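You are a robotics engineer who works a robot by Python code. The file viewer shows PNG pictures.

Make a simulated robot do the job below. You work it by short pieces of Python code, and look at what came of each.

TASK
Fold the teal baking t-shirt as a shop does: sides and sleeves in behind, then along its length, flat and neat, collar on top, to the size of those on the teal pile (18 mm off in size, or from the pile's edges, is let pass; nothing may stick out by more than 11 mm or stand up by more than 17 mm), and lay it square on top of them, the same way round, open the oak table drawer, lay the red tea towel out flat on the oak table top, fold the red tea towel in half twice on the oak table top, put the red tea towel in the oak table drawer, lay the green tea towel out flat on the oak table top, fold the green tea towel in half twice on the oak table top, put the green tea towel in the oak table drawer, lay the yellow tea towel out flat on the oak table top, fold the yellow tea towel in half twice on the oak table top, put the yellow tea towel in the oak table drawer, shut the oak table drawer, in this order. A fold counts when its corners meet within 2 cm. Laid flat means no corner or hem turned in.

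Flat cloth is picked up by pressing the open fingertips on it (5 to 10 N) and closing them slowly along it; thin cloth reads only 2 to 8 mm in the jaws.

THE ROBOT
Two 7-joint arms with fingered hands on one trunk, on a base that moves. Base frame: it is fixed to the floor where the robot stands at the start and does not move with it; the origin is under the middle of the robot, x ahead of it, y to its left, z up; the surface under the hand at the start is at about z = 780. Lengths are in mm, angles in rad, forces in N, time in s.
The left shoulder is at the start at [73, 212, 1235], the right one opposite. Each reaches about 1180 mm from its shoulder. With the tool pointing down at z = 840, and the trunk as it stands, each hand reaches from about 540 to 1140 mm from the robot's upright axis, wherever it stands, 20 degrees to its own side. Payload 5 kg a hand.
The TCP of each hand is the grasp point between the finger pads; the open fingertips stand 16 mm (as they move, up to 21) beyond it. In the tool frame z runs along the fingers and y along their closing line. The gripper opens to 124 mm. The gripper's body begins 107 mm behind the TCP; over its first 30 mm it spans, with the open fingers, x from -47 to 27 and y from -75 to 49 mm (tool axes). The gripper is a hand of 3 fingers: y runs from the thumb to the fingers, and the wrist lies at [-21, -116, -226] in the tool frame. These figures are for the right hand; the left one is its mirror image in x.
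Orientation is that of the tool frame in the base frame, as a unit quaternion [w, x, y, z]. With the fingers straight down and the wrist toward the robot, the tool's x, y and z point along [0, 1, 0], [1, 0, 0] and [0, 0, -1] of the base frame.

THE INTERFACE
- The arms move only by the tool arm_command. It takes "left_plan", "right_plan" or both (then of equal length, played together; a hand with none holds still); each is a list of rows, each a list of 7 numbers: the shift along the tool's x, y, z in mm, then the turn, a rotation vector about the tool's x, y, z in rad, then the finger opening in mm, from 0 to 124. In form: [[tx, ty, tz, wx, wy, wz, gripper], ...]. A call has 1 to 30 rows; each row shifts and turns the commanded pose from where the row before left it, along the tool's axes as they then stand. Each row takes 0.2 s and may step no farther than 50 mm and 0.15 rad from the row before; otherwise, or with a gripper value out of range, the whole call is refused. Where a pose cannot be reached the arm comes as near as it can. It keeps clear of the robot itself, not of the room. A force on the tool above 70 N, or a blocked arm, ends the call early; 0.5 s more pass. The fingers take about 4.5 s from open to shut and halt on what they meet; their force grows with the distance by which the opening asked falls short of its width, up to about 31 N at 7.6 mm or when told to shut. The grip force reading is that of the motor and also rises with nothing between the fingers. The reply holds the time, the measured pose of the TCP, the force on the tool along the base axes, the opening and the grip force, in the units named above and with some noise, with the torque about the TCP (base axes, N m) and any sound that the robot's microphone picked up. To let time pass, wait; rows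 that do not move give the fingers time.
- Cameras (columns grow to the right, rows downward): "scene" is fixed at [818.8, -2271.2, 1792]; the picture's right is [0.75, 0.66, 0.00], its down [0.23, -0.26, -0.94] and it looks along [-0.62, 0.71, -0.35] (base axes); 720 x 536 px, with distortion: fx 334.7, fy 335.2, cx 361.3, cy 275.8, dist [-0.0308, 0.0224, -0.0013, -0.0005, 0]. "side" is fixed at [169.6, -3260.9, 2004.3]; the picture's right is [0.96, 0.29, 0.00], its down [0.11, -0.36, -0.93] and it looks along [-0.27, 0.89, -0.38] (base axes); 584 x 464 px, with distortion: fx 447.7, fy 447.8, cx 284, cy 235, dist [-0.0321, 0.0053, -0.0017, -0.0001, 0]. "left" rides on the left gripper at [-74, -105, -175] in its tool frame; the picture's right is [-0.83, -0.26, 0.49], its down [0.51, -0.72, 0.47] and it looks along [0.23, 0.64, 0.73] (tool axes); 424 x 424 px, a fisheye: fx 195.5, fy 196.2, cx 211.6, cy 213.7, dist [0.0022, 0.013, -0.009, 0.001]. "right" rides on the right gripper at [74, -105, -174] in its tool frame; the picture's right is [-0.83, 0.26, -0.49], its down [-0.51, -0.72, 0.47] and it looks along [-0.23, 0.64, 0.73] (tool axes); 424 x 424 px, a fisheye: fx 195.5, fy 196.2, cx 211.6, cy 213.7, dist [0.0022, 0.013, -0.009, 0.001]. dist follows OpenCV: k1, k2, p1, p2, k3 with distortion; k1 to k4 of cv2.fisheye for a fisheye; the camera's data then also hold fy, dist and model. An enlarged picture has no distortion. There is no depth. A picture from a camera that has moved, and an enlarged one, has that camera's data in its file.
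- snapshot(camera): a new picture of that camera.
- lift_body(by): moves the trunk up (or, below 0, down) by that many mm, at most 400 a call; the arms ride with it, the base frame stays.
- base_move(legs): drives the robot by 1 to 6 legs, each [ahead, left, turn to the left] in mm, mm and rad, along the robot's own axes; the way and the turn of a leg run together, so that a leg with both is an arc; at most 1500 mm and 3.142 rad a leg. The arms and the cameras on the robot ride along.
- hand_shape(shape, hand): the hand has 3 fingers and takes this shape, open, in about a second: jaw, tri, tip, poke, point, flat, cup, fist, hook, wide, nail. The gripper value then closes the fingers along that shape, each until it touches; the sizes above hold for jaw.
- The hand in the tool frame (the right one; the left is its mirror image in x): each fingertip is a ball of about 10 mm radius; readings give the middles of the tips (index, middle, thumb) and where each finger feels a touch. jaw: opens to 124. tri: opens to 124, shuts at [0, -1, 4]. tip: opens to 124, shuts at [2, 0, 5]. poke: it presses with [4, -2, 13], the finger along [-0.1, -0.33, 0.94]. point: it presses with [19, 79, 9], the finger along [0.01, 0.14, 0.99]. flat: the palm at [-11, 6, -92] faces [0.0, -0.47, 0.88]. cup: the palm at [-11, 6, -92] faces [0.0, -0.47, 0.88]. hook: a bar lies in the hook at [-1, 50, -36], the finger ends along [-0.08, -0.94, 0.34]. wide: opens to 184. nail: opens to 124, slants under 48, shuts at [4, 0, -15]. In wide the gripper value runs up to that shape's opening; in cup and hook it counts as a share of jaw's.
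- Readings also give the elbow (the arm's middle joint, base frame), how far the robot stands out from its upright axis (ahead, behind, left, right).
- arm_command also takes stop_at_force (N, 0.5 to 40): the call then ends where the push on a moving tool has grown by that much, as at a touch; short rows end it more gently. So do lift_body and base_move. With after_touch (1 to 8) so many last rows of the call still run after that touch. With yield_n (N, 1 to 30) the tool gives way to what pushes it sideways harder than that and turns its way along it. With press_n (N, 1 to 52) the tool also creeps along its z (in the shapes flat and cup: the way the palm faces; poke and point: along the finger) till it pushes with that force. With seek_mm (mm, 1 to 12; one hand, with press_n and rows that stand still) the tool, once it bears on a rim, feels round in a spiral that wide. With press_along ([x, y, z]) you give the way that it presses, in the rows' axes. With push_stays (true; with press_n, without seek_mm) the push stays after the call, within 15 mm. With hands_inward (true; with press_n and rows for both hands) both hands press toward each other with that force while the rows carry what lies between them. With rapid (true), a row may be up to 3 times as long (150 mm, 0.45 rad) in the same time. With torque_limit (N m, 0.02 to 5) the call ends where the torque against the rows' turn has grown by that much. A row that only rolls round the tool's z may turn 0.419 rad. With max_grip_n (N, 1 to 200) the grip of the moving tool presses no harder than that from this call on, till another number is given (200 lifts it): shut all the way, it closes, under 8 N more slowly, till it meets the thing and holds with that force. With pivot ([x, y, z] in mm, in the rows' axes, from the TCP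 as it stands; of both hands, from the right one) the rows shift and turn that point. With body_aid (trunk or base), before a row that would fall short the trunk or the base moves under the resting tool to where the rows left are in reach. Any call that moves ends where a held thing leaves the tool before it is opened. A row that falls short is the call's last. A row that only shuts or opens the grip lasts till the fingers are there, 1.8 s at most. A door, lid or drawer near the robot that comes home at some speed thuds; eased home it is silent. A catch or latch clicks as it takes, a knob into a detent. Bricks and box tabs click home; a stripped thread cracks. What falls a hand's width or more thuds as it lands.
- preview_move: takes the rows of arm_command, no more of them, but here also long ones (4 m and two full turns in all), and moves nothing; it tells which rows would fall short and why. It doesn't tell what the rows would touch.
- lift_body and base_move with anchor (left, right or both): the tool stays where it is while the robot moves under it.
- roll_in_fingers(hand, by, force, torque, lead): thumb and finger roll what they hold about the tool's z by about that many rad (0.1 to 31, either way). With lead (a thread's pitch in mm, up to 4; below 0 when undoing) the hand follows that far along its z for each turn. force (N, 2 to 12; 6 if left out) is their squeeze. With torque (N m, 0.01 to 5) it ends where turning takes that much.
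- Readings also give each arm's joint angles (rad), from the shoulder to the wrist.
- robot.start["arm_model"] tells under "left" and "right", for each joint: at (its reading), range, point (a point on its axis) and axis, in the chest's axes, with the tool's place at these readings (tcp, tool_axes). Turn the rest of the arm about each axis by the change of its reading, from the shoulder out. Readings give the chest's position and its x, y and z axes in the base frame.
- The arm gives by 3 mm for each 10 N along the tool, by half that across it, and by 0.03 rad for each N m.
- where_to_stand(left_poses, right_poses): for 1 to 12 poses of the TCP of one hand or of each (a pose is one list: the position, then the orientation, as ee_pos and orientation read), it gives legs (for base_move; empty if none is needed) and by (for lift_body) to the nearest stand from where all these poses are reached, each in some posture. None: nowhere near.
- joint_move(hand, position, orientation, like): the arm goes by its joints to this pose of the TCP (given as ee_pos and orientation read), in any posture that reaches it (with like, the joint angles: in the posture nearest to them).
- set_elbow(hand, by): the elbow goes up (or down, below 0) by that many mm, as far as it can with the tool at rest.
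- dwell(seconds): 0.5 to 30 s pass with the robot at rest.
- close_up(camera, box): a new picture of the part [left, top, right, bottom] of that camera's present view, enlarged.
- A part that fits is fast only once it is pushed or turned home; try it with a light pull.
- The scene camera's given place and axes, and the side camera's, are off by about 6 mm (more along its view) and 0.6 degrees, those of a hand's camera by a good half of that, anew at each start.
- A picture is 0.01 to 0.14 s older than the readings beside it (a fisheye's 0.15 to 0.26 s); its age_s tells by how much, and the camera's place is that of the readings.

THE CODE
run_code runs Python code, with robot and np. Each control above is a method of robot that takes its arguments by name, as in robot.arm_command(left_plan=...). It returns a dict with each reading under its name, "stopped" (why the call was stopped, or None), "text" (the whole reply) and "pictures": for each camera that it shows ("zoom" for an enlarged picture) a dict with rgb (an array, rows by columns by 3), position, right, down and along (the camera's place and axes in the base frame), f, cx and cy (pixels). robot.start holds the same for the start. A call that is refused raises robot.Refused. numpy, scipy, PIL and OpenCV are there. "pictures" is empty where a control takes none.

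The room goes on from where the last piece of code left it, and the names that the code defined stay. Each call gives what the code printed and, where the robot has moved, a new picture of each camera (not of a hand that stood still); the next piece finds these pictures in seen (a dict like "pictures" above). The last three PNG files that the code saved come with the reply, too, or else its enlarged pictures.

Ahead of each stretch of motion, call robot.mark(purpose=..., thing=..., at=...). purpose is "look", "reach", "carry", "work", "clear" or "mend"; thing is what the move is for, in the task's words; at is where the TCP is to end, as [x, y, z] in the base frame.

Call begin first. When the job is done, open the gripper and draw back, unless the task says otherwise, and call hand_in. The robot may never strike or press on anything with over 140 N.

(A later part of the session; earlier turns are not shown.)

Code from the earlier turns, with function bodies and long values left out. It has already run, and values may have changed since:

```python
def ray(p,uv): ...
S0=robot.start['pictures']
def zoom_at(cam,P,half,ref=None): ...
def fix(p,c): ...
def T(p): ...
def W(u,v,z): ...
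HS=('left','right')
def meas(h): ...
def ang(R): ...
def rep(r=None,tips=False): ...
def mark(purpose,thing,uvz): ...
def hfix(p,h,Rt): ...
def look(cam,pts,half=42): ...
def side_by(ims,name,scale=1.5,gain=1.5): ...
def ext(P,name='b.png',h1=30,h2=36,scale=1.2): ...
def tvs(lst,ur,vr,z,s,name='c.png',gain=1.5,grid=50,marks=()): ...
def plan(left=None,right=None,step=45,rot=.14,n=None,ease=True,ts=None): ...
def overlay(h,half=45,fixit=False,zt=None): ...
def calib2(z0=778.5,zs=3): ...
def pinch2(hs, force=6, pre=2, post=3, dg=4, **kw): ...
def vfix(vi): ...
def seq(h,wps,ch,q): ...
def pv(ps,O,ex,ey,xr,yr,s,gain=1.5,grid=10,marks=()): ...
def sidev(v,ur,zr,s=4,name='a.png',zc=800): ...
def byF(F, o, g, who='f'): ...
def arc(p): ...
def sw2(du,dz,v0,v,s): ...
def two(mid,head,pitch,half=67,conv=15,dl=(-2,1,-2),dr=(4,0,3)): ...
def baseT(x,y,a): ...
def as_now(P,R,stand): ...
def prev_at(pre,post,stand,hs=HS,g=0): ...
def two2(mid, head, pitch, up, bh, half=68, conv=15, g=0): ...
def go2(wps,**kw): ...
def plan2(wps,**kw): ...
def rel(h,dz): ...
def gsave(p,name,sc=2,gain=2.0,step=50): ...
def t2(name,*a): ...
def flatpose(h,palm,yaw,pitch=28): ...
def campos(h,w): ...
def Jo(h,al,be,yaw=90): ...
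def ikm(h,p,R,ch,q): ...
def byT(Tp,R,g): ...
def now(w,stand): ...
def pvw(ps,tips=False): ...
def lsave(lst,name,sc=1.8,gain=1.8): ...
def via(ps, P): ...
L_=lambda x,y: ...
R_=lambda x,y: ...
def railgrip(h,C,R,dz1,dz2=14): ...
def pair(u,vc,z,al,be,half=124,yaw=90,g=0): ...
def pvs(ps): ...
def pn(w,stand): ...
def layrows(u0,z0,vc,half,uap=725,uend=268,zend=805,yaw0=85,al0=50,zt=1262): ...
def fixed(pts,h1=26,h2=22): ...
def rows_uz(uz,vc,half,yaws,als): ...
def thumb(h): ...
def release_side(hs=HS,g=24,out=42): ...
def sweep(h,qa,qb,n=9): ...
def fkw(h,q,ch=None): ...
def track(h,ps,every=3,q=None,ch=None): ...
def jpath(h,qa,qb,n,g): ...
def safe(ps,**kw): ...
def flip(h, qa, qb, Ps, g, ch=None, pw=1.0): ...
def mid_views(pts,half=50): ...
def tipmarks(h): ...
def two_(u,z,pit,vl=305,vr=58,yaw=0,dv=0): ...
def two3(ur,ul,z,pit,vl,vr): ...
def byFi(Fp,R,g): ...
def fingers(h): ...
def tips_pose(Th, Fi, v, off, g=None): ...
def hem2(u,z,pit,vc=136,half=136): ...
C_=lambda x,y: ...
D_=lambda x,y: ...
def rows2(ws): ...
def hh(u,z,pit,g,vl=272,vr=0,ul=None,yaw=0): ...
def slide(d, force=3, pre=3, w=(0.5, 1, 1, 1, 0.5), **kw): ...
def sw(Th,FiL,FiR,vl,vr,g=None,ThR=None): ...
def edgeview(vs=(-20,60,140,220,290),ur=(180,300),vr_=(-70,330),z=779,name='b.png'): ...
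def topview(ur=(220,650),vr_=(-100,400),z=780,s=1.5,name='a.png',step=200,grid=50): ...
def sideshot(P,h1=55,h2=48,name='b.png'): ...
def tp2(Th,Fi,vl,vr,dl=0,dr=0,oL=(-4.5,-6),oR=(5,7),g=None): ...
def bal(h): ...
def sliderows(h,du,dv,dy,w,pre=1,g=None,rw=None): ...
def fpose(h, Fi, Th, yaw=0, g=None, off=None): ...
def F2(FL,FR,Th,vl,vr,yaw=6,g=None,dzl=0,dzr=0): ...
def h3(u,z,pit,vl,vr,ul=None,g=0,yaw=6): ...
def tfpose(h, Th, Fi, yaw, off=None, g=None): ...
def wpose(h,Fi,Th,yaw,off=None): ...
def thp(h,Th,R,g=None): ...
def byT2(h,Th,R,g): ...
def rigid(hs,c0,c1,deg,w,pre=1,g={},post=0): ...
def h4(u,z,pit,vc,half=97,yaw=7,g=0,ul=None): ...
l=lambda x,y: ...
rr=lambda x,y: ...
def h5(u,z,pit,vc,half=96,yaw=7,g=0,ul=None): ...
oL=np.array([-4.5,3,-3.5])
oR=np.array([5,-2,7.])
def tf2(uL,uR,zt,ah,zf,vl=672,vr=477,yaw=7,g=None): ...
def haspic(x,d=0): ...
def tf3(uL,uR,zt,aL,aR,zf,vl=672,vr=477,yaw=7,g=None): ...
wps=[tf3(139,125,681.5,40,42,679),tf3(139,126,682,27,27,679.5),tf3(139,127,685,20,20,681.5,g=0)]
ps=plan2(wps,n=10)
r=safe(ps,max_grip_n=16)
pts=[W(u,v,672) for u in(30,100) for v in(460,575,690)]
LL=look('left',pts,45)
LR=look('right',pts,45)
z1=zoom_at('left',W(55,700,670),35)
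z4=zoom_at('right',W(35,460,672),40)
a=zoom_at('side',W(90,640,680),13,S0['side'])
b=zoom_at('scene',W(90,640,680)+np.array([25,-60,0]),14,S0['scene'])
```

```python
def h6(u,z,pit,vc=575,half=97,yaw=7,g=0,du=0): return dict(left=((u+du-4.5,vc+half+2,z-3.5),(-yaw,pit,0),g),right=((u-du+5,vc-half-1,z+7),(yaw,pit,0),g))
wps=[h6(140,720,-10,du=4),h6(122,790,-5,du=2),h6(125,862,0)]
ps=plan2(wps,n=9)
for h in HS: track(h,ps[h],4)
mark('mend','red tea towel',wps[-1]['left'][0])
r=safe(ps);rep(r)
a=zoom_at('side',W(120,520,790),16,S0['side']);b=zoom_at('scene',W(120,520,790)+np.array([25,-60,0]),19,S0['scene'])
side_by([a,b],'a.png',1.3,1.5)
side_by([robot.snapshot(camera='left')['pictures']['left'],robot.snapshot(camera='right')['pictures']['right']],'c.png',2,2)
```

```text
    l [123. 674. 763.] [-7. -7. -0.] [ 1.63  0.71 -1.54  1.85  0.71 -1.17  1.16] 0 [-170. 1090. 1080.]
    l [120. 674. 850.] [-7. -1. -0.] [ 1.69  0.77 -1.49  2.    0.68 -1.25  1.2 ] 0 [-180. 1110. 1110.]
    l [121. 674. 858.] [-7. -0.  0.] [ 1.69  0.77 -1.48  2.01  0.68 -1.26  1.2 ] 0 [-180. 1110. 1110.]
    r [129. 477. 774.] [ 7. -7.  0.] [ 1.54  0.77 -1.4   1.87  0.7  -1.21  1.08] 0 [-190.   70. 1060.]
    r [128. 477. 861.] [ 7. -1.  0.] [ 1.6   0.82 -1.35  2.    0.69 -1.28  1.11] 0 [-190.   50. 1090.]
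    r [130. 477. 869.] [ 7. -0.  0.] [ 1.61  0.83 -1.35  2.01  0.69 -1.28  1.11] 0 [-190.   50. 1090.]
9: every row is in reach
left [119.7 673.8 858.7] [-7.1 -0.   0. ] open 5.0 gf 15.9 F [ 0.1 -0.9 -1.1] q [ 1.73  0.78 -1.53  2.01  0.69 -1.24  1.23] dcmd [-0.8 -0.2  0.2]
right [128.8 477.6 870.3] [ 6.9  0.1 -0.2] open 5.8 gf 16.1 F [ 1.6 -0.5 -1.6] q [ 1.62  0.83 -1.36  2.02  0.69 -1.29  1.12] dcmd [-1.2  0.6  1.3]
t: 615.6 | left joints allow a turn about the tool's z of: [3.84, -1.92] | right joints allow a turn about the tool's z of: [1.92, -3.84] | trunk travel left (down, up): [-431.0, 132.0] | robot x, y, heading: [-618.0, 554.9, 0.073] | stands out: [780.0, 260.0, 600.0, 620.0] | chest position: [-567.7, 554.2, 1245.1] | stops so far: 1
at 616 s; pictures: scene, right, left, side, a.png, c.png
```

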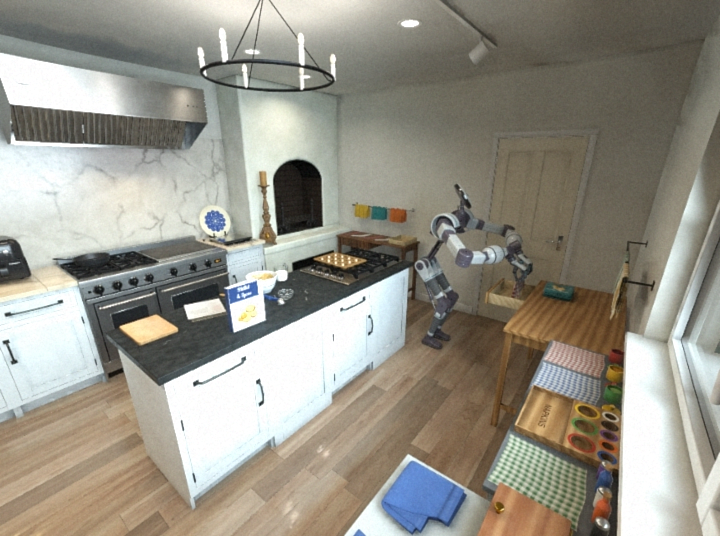

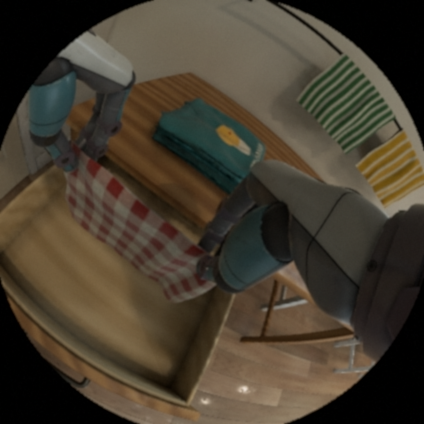

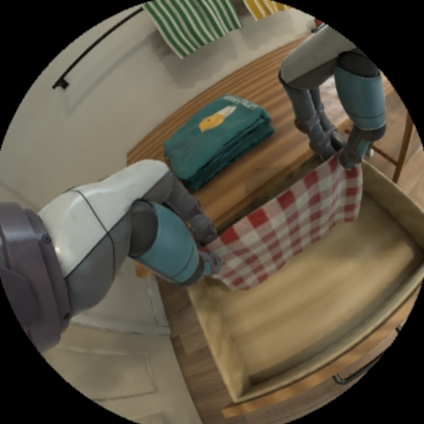

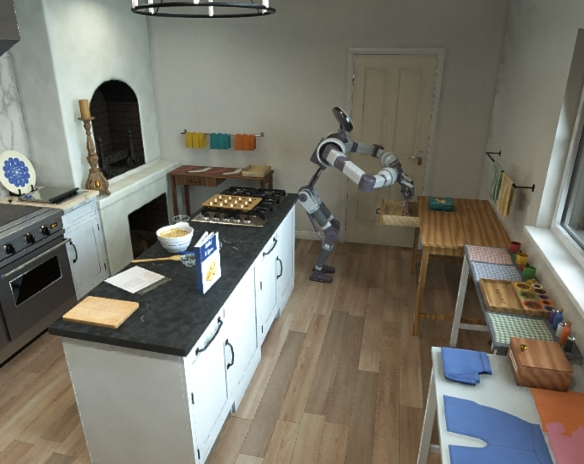

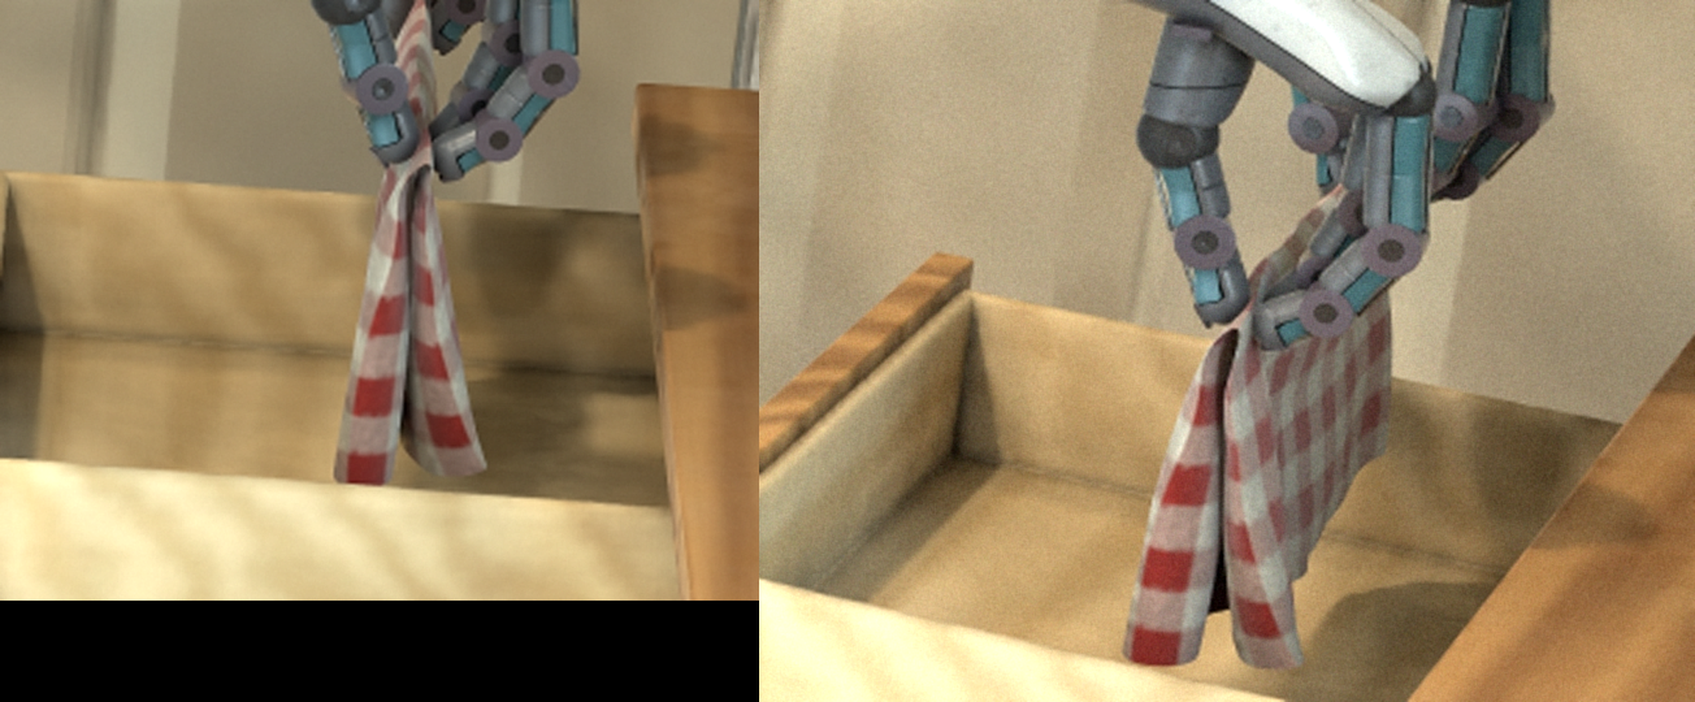

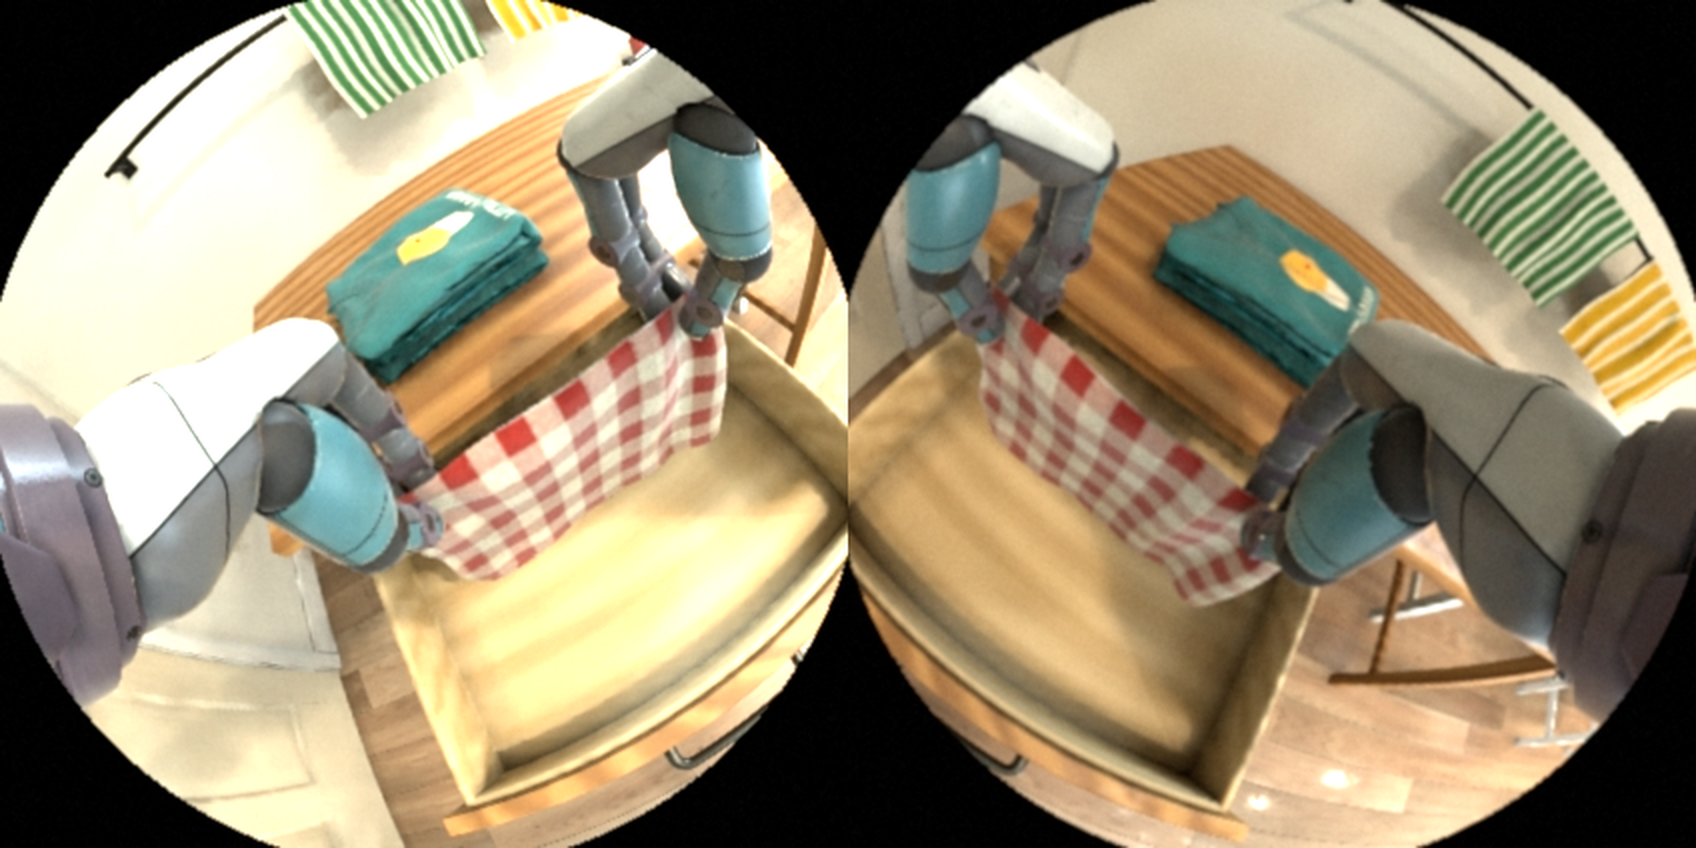

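```python
sc=fix(zoom_at('scene',W(125,640,770)+np.array([25,-60,0]),12,S0['scene']),'scene');sd=fix(zoom_at('side',W(125,520,760),10,S0['side']),'side')
zr=hfix(zoom_at('right',W(120,690,750),30),'right',meas('right')[1]);zl=hfix(zoom_at('left',W(120,690,730),30),'left',meas('left')[1])
lsave([sc],'a.png',2,1.5);lsave([sd],'b.png',2.2,1.5);lsave([zl,zr],'c.png',2,2.0)
```

```text
at 620 s; pictures: a.png, b.png, c.png
```

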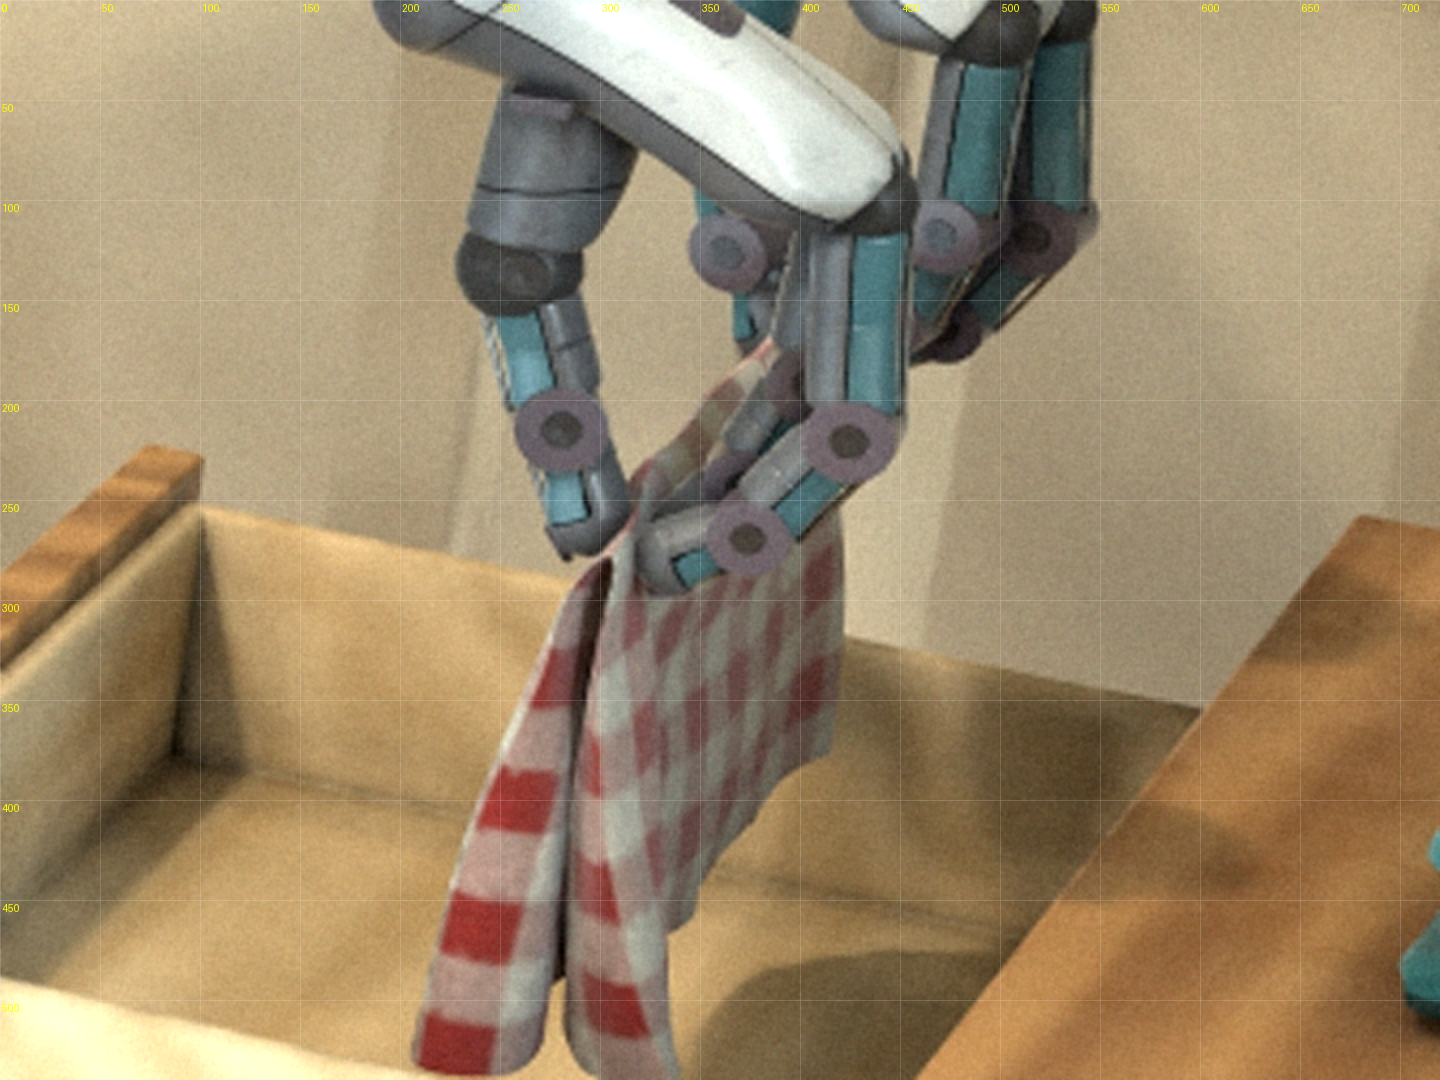

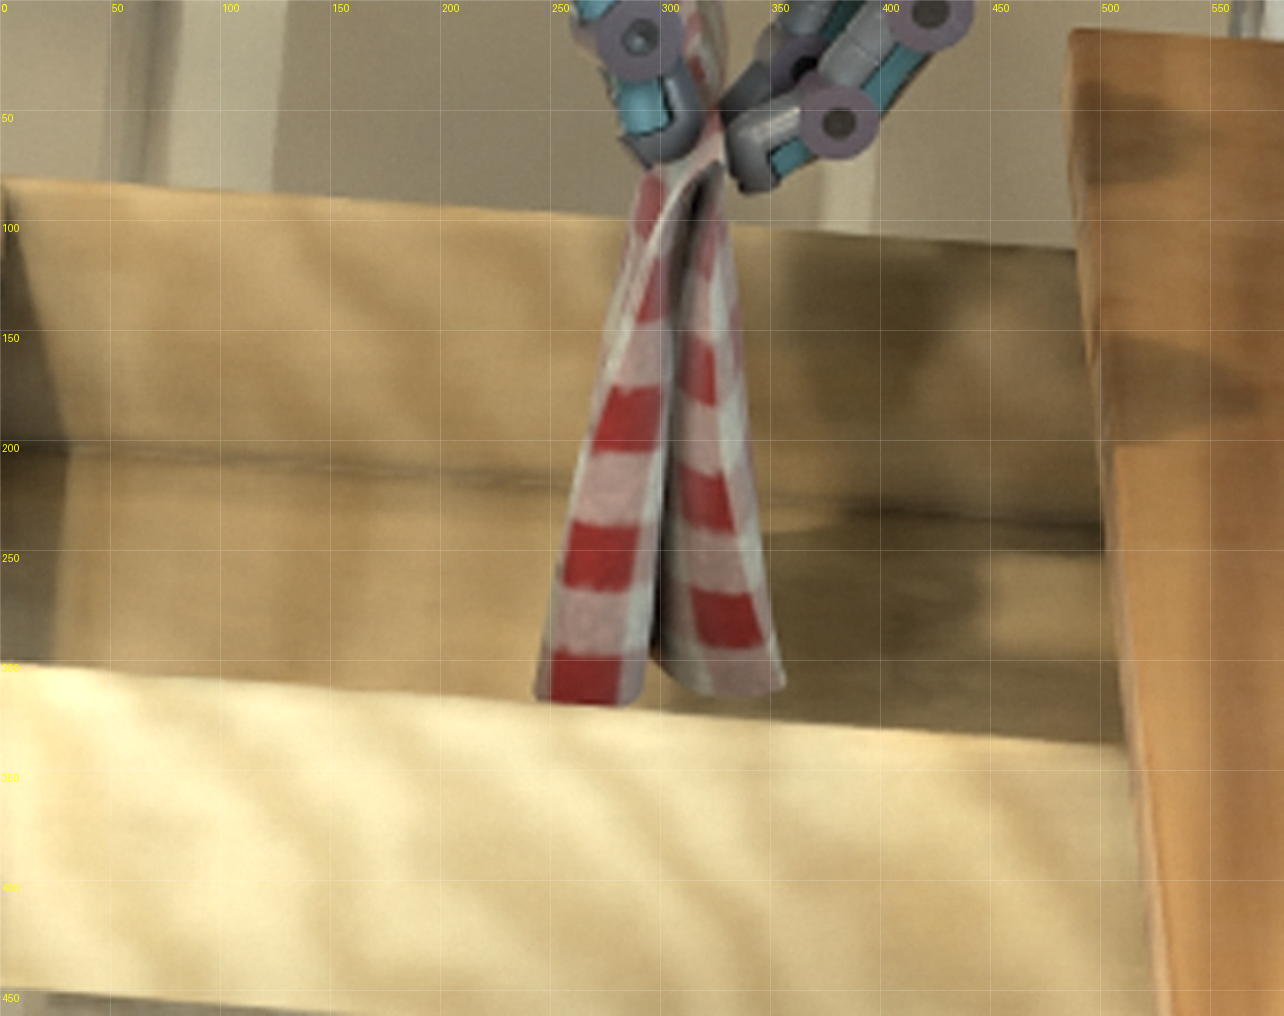

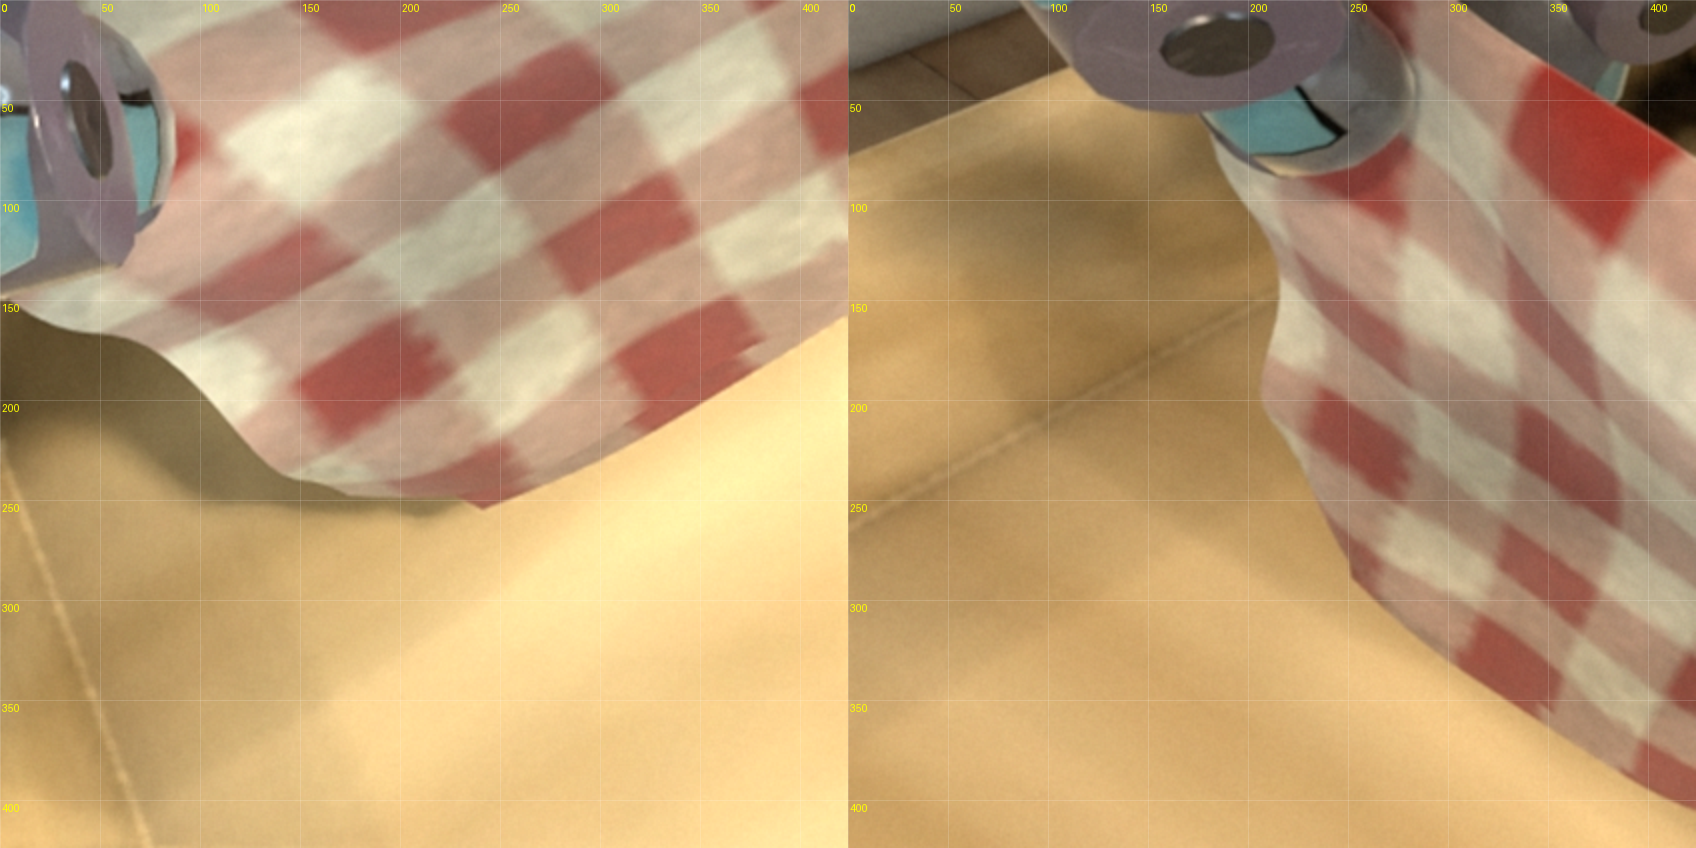

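```python
def onv(p,uv,v):
    o,d=ray(p,uv);o=T(o);d=T(d);return o+d*(v-o[1])/d[1]
for v in(695,705): print('far outer corner',onv(sc,(414,376),v).round(),'17/18',onv(sc,(415,353),v).round(),'15/16',onv(sc,(420,298),v).round())
t2('near outer?',(zl,(174,248)),(zr,(252,288)))
t2('near outer row2/3',(zl,(138,236)),(zr,(234,245)))
for v in(695,705): print('near outer',onv(zl,(174,248),v).round(),onv(zr,(252,288),v).round(),'inner',onv(zl,(241,254),v).round())
print('right end', onv(sd,(268,321),452).round(),onv(sd,(335,316),452).round(),onv(sd,(322,74),452).round())
print('tips',thumb('left').round(),thumb('right').round(), 'thumb R in side',onv(sd,(303,55),477).round())
```

```text
far outer corner [140. 695. 735.] 17/18 [138. 695. 749.] 15/16 [136. 695. 781.]
far outer corner [138. 705. 732.] 17/18 [136. 705. 745.] 15/16 [134. 705. 777.]
near outer? [159.9 744.4 581. ] [2.4, 2.4]
near outer row2/3 [152.9 739.2 637.2] [0.1, 0.1]
near outer [101. 695. 754.] [126. 695. 689.] inner [111. 695. 694.]
near outer [113. 705. 720.] [133. 705. 666.] inner [124. 705. 653.]
right end [109. 452. 712.] [145. 452. 718.] [124. 452. 859.]
tips [110. 675. 856.] [117. 478. 867.] thumb R in side [114. 477. 862.]
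at 620 s; pictures: none, as the robot has not moved
```

```python
def h7(L,R,pit,vl=672,vr=478,yaw=7,g=0): return dict(left=(np.array([L[0],vl,L[1]])+oL,(-yaw,pit,0),g),right=(np.array([R[0],vr,R[1]])+oR,(yaw,pit,0),g))
wps=[h7((165,845),(163,855),10),h7((200,803),(196,824),20)]
ps=plan2(wps,n=8)
for h in HS: track(h,ps[h],4)
mark('carry','red tea towel',wps[-1]['left'][0])
r=safe(ps);rep(r)
a=zoom_at('side',W(170,520,760),16,S0['side']);b=zoom_at('scene',W(170,520,760)+np.array([25,-60,0]),19,S0['scene'])
side_by([a,b],'a.png',1.3,1.5)
side_by([zoom_at('left',W(200,560,700),110),zoom_at('right',W(200,590,700),110)],'c.png',2,2.2)
```

```text
l [163. 675. 840.] [-7. 11.  0.] [ 1.65  0.77 -1.52  1.96  0.43 -1.14  1.29] 0 [-180. 1110. 1100.]
    l [196. 675. 799.] [-7. 20. -0.] [ 1.53  0.75 -1.5   1.88  0.14 -1.03  1.39] 0 [-200. 1100. 1050.]
    r [170. 476. 861.] [ 7. 11. -0.] [ 1.56  0.83 -1.35  1.99  0.46 -1.16  1.18] 0 [-200.   50. 1080.]
    r [201. 476. 831.] [ 7. 20. -0.] [ 1.46  0.81 -1.34  1.93  0.19 -1.04  1.27] 0 [-210.   60. 1040.]
8: every row is in reach
left [194.7 674.2 799.5] [-6.8 19.9 -0.1] open 5.0 gf 16.2 F [-0.5 -1.3 -0.9] q [ 1.56  0.75 -1.54  1.88  0.14 -1.03  1.42] dcmd [-0.8 -0.8  0. ]
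right [199.9 477.1 832.3] [ 6.9 19.8  0.2] open 5.8 gf 16.1 F [ 0.5  0.6 -0.1] q [ 1.48  0.81 -1.37  1.93  0.2  -1.04  1.29] dcmd [-1.1  1.1  1.3]
t: 621.8 | left joints allow a turn about the tool's z of: [1.222, -1.92] | right joints allow a turn about the tool's z of: [1.396, -1.047] | trunk travel left (down, up): [-431.0, 132.0] | robot x, y, heading: [-618.0, 554.9, 0.073] | stands out: [840.0, 260.0, 590.0, 620.0] | chest position: [-567.8, 554.2, 1245.8] | stops so far: 1
at 623 s; pictures: scene, right, left, side, a.png, c.png
```

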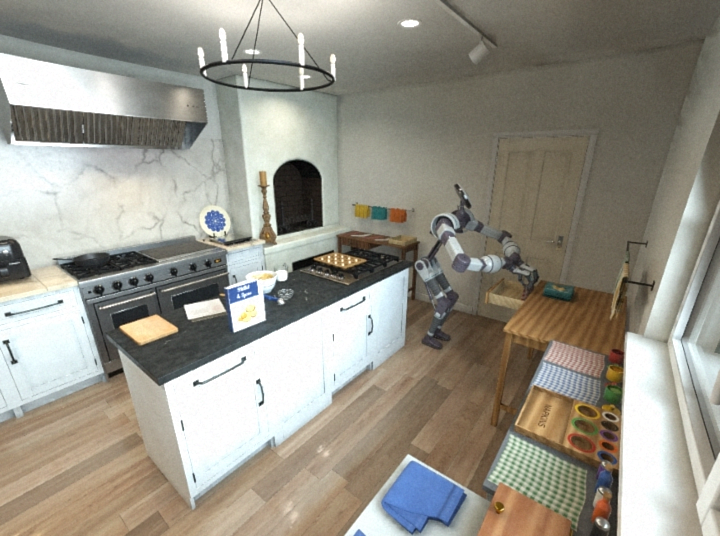

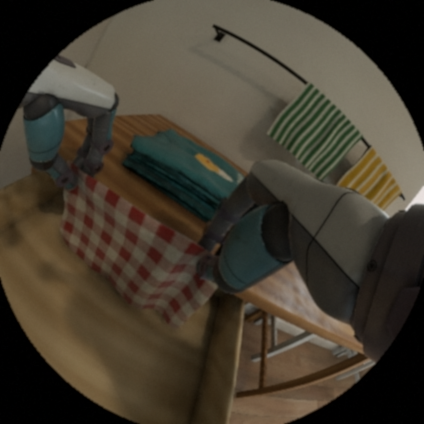

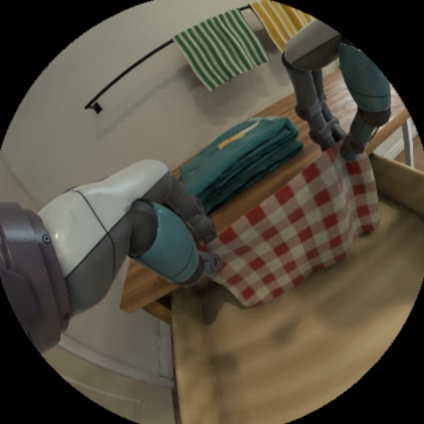

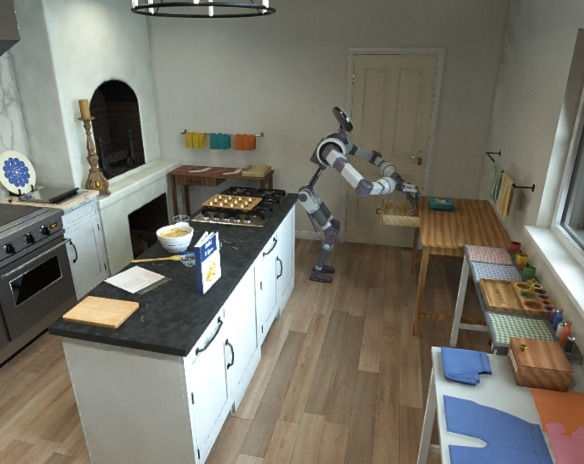

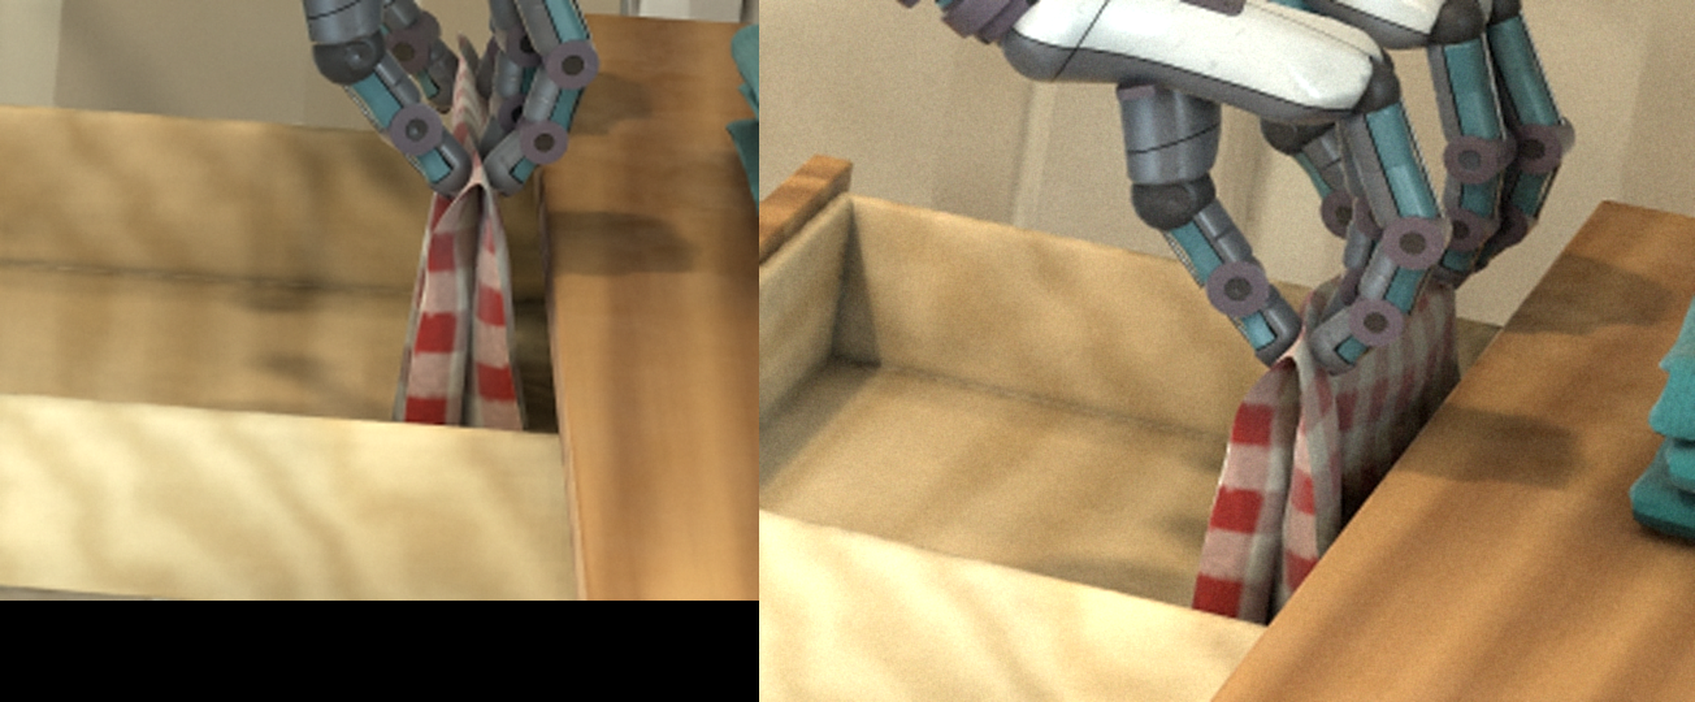

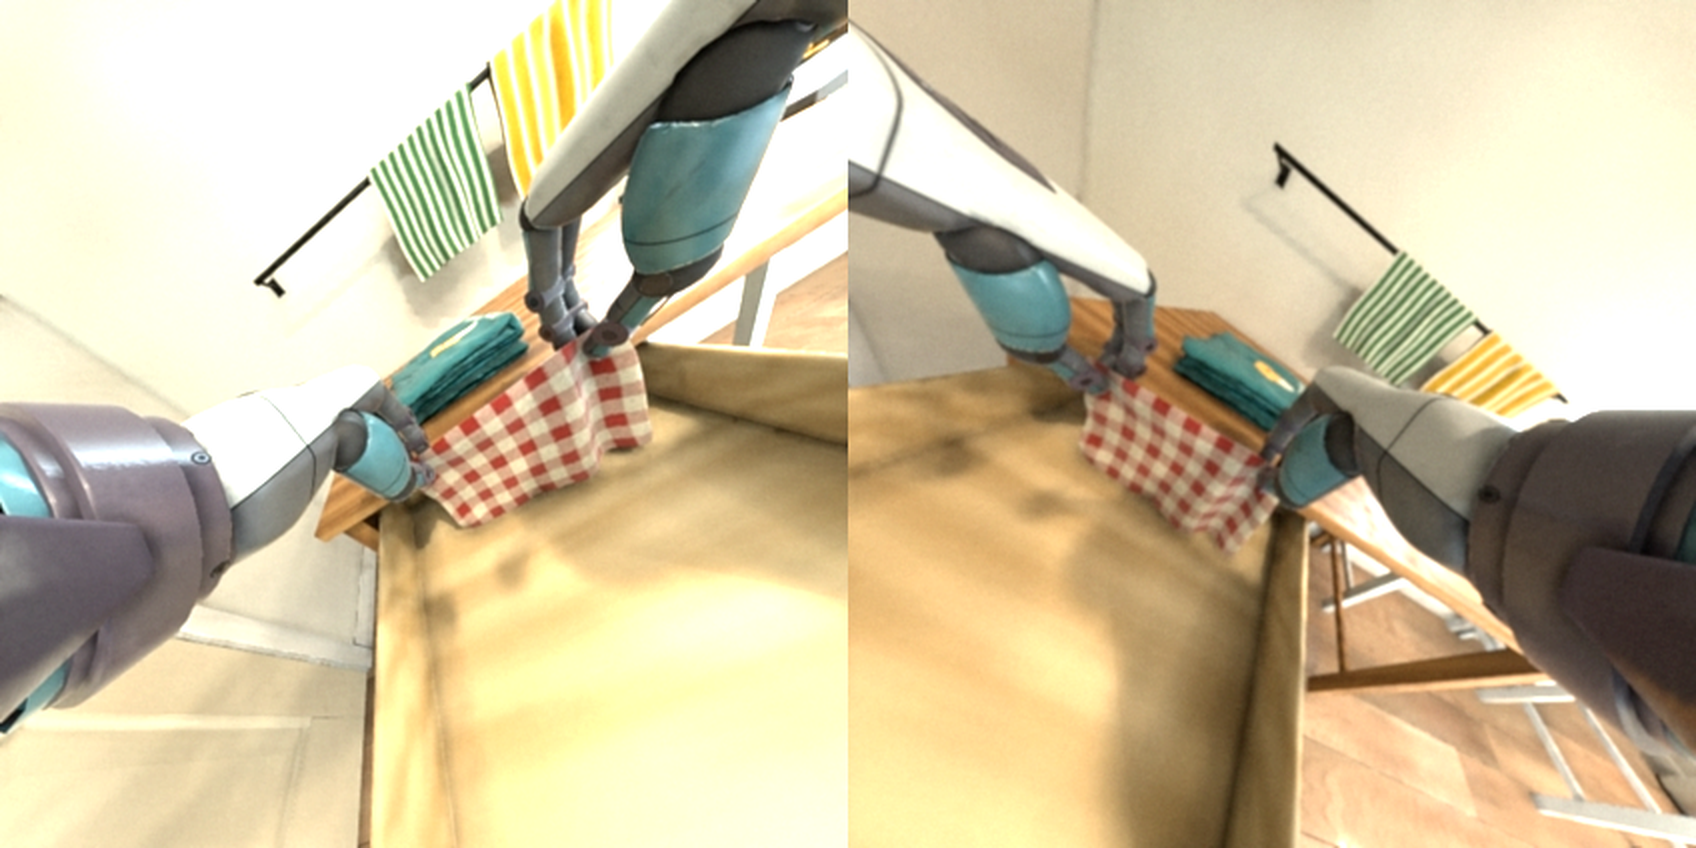

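```python
def hz(h,P,half): return hfix(zoom_at(h,W(*P),half),h,meas(h)[1])
a1=hz('left',(185,490,690),40);a2=hz('right',(185,490,690),40);a3=hz('left',(190,660,685),40);a4=hz('right',(190,660,685),40)
lsave([a1,a2],'a.png',2,2.4);lsave([a3,a4],'b.png',2,2.4)
```

```text
at 625 s; pictures: a.png, b.png
```

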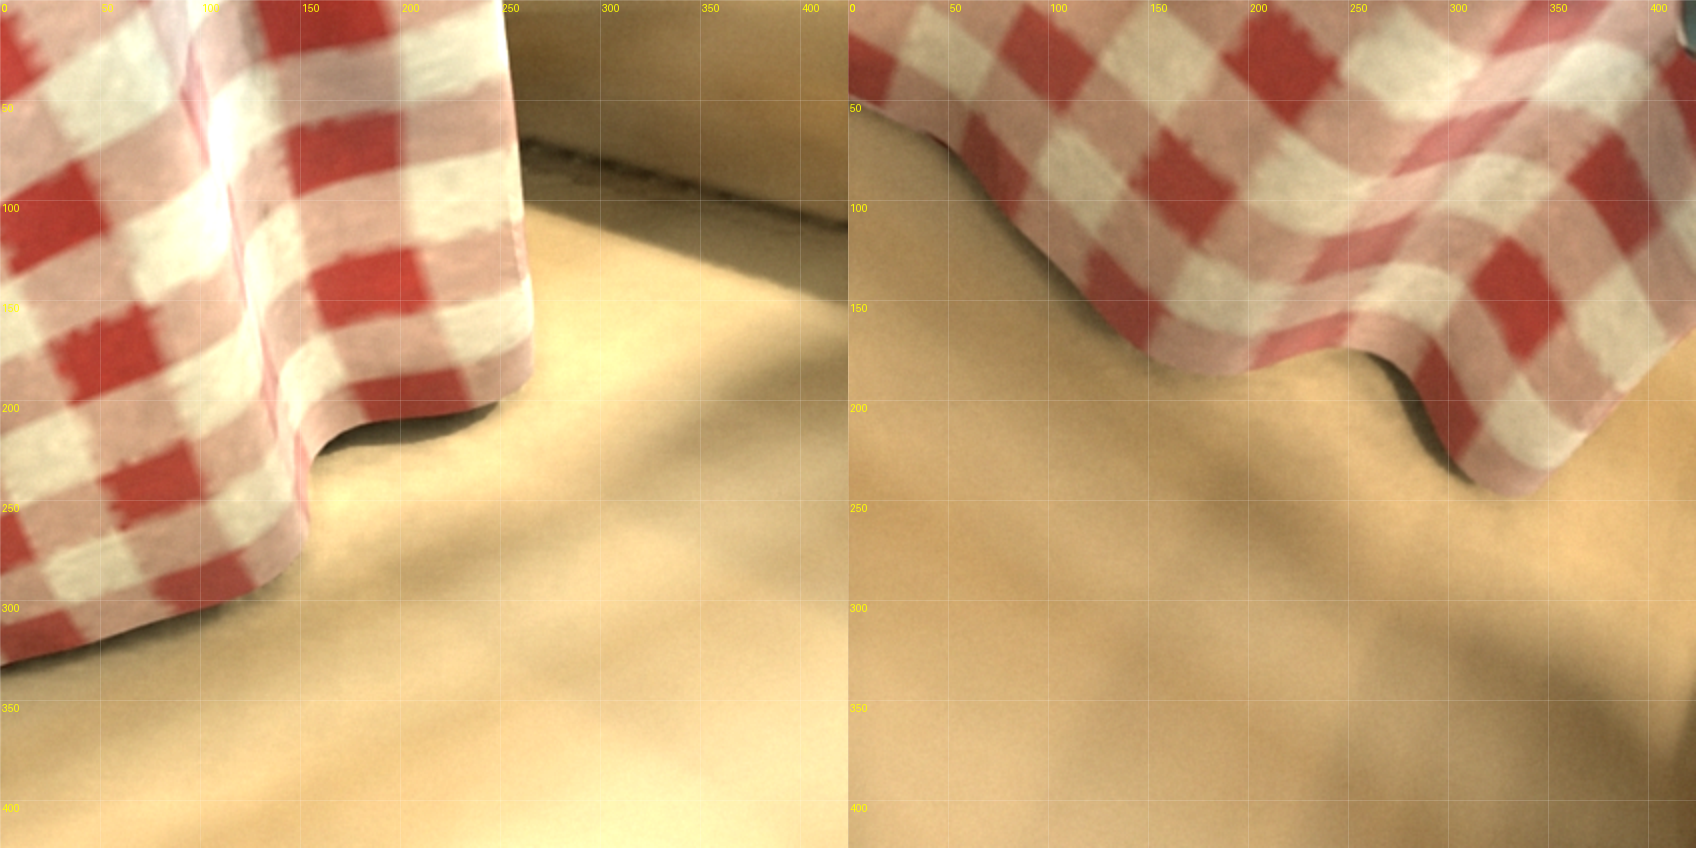

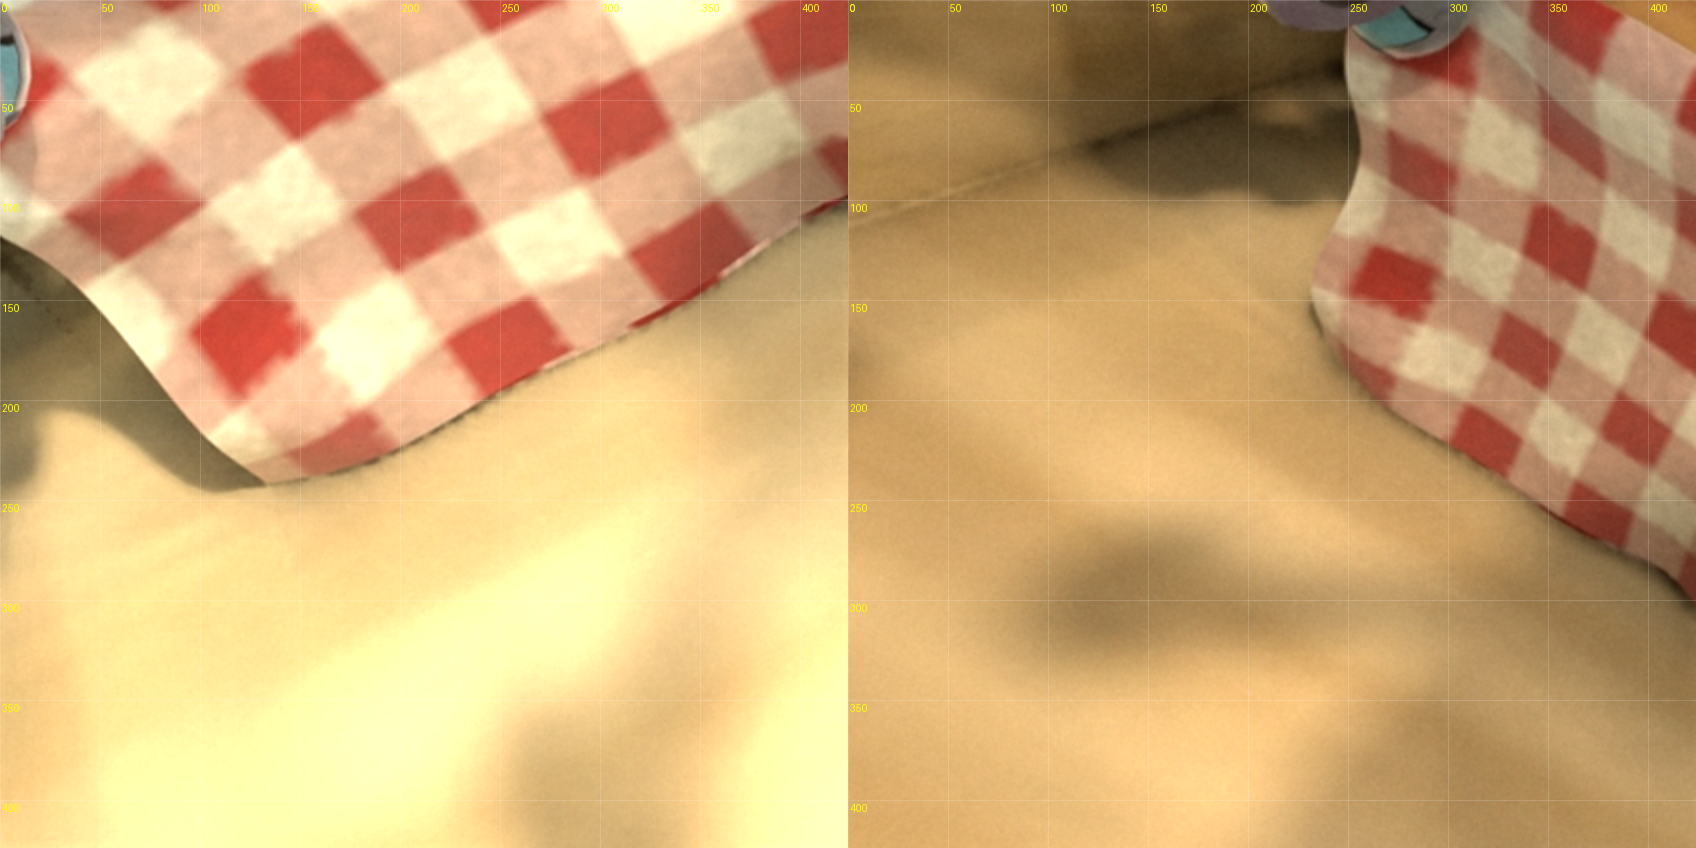

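```python
wps=[h7((178,801),(172,818),19),h7((150,795),(142,810),18),h7((120,781),(108,794),17)]
ps=plan2(wps,n=10)
mark('carry','red tea towel',(45,675,688))
r=safe(ps);rep(r)
a=zoom_at('side',W(130,520,740),16,S0['side']);b=zoom_at('scene',W(130,520,740)+np.array([25,-60,0]),19,S0['scene'])
side_by([a,b],'a.png',1.3,1.5)
side_by([robot.snapshot(camera='left')['pictures']['left'],robot.snapshot(camera='right')['pictures']['right']],'c.png',2,2)
```

```text
10: every row is in reach
left [115.2 674.  777.8] [-6.8 17.2 -0.1] open 5.0 gf 16.3 F [-0.4 -2.2  0.1] q [ 1.5   0.8  -1.57  2.04  0.09 -1.13  1.46] dcmd [-0.3 -1.   0.3]
right [112.3 476.1 802.2] [ 7.1 17.  -0.1] open 5.9 gf 15.7 F [ 0.5  1.8 -0.4] q [ 1.39  0.88 -1.39  2.1   0.13 -1.14  1.34] dcmd [-0.7  0.1  1.2]
t: 626.9 | left joints allow a turn about the tool's z of: [1.396, -1.222] | right joints allow a turn about the tool's z of: [1.222, -1.047] | trunk travel left (down, up): [-431.0, 132.0] | robot x, y, heading: [-618.0, 554.9, 0.073] | stands out: [760.0, 260.0, 600.0, 640.0] | chest position: [-567.8, 554.2, 1246.4] | stops so far: 1
at 628 s; pictures: scene, right, left, side, a.png, c.png
```

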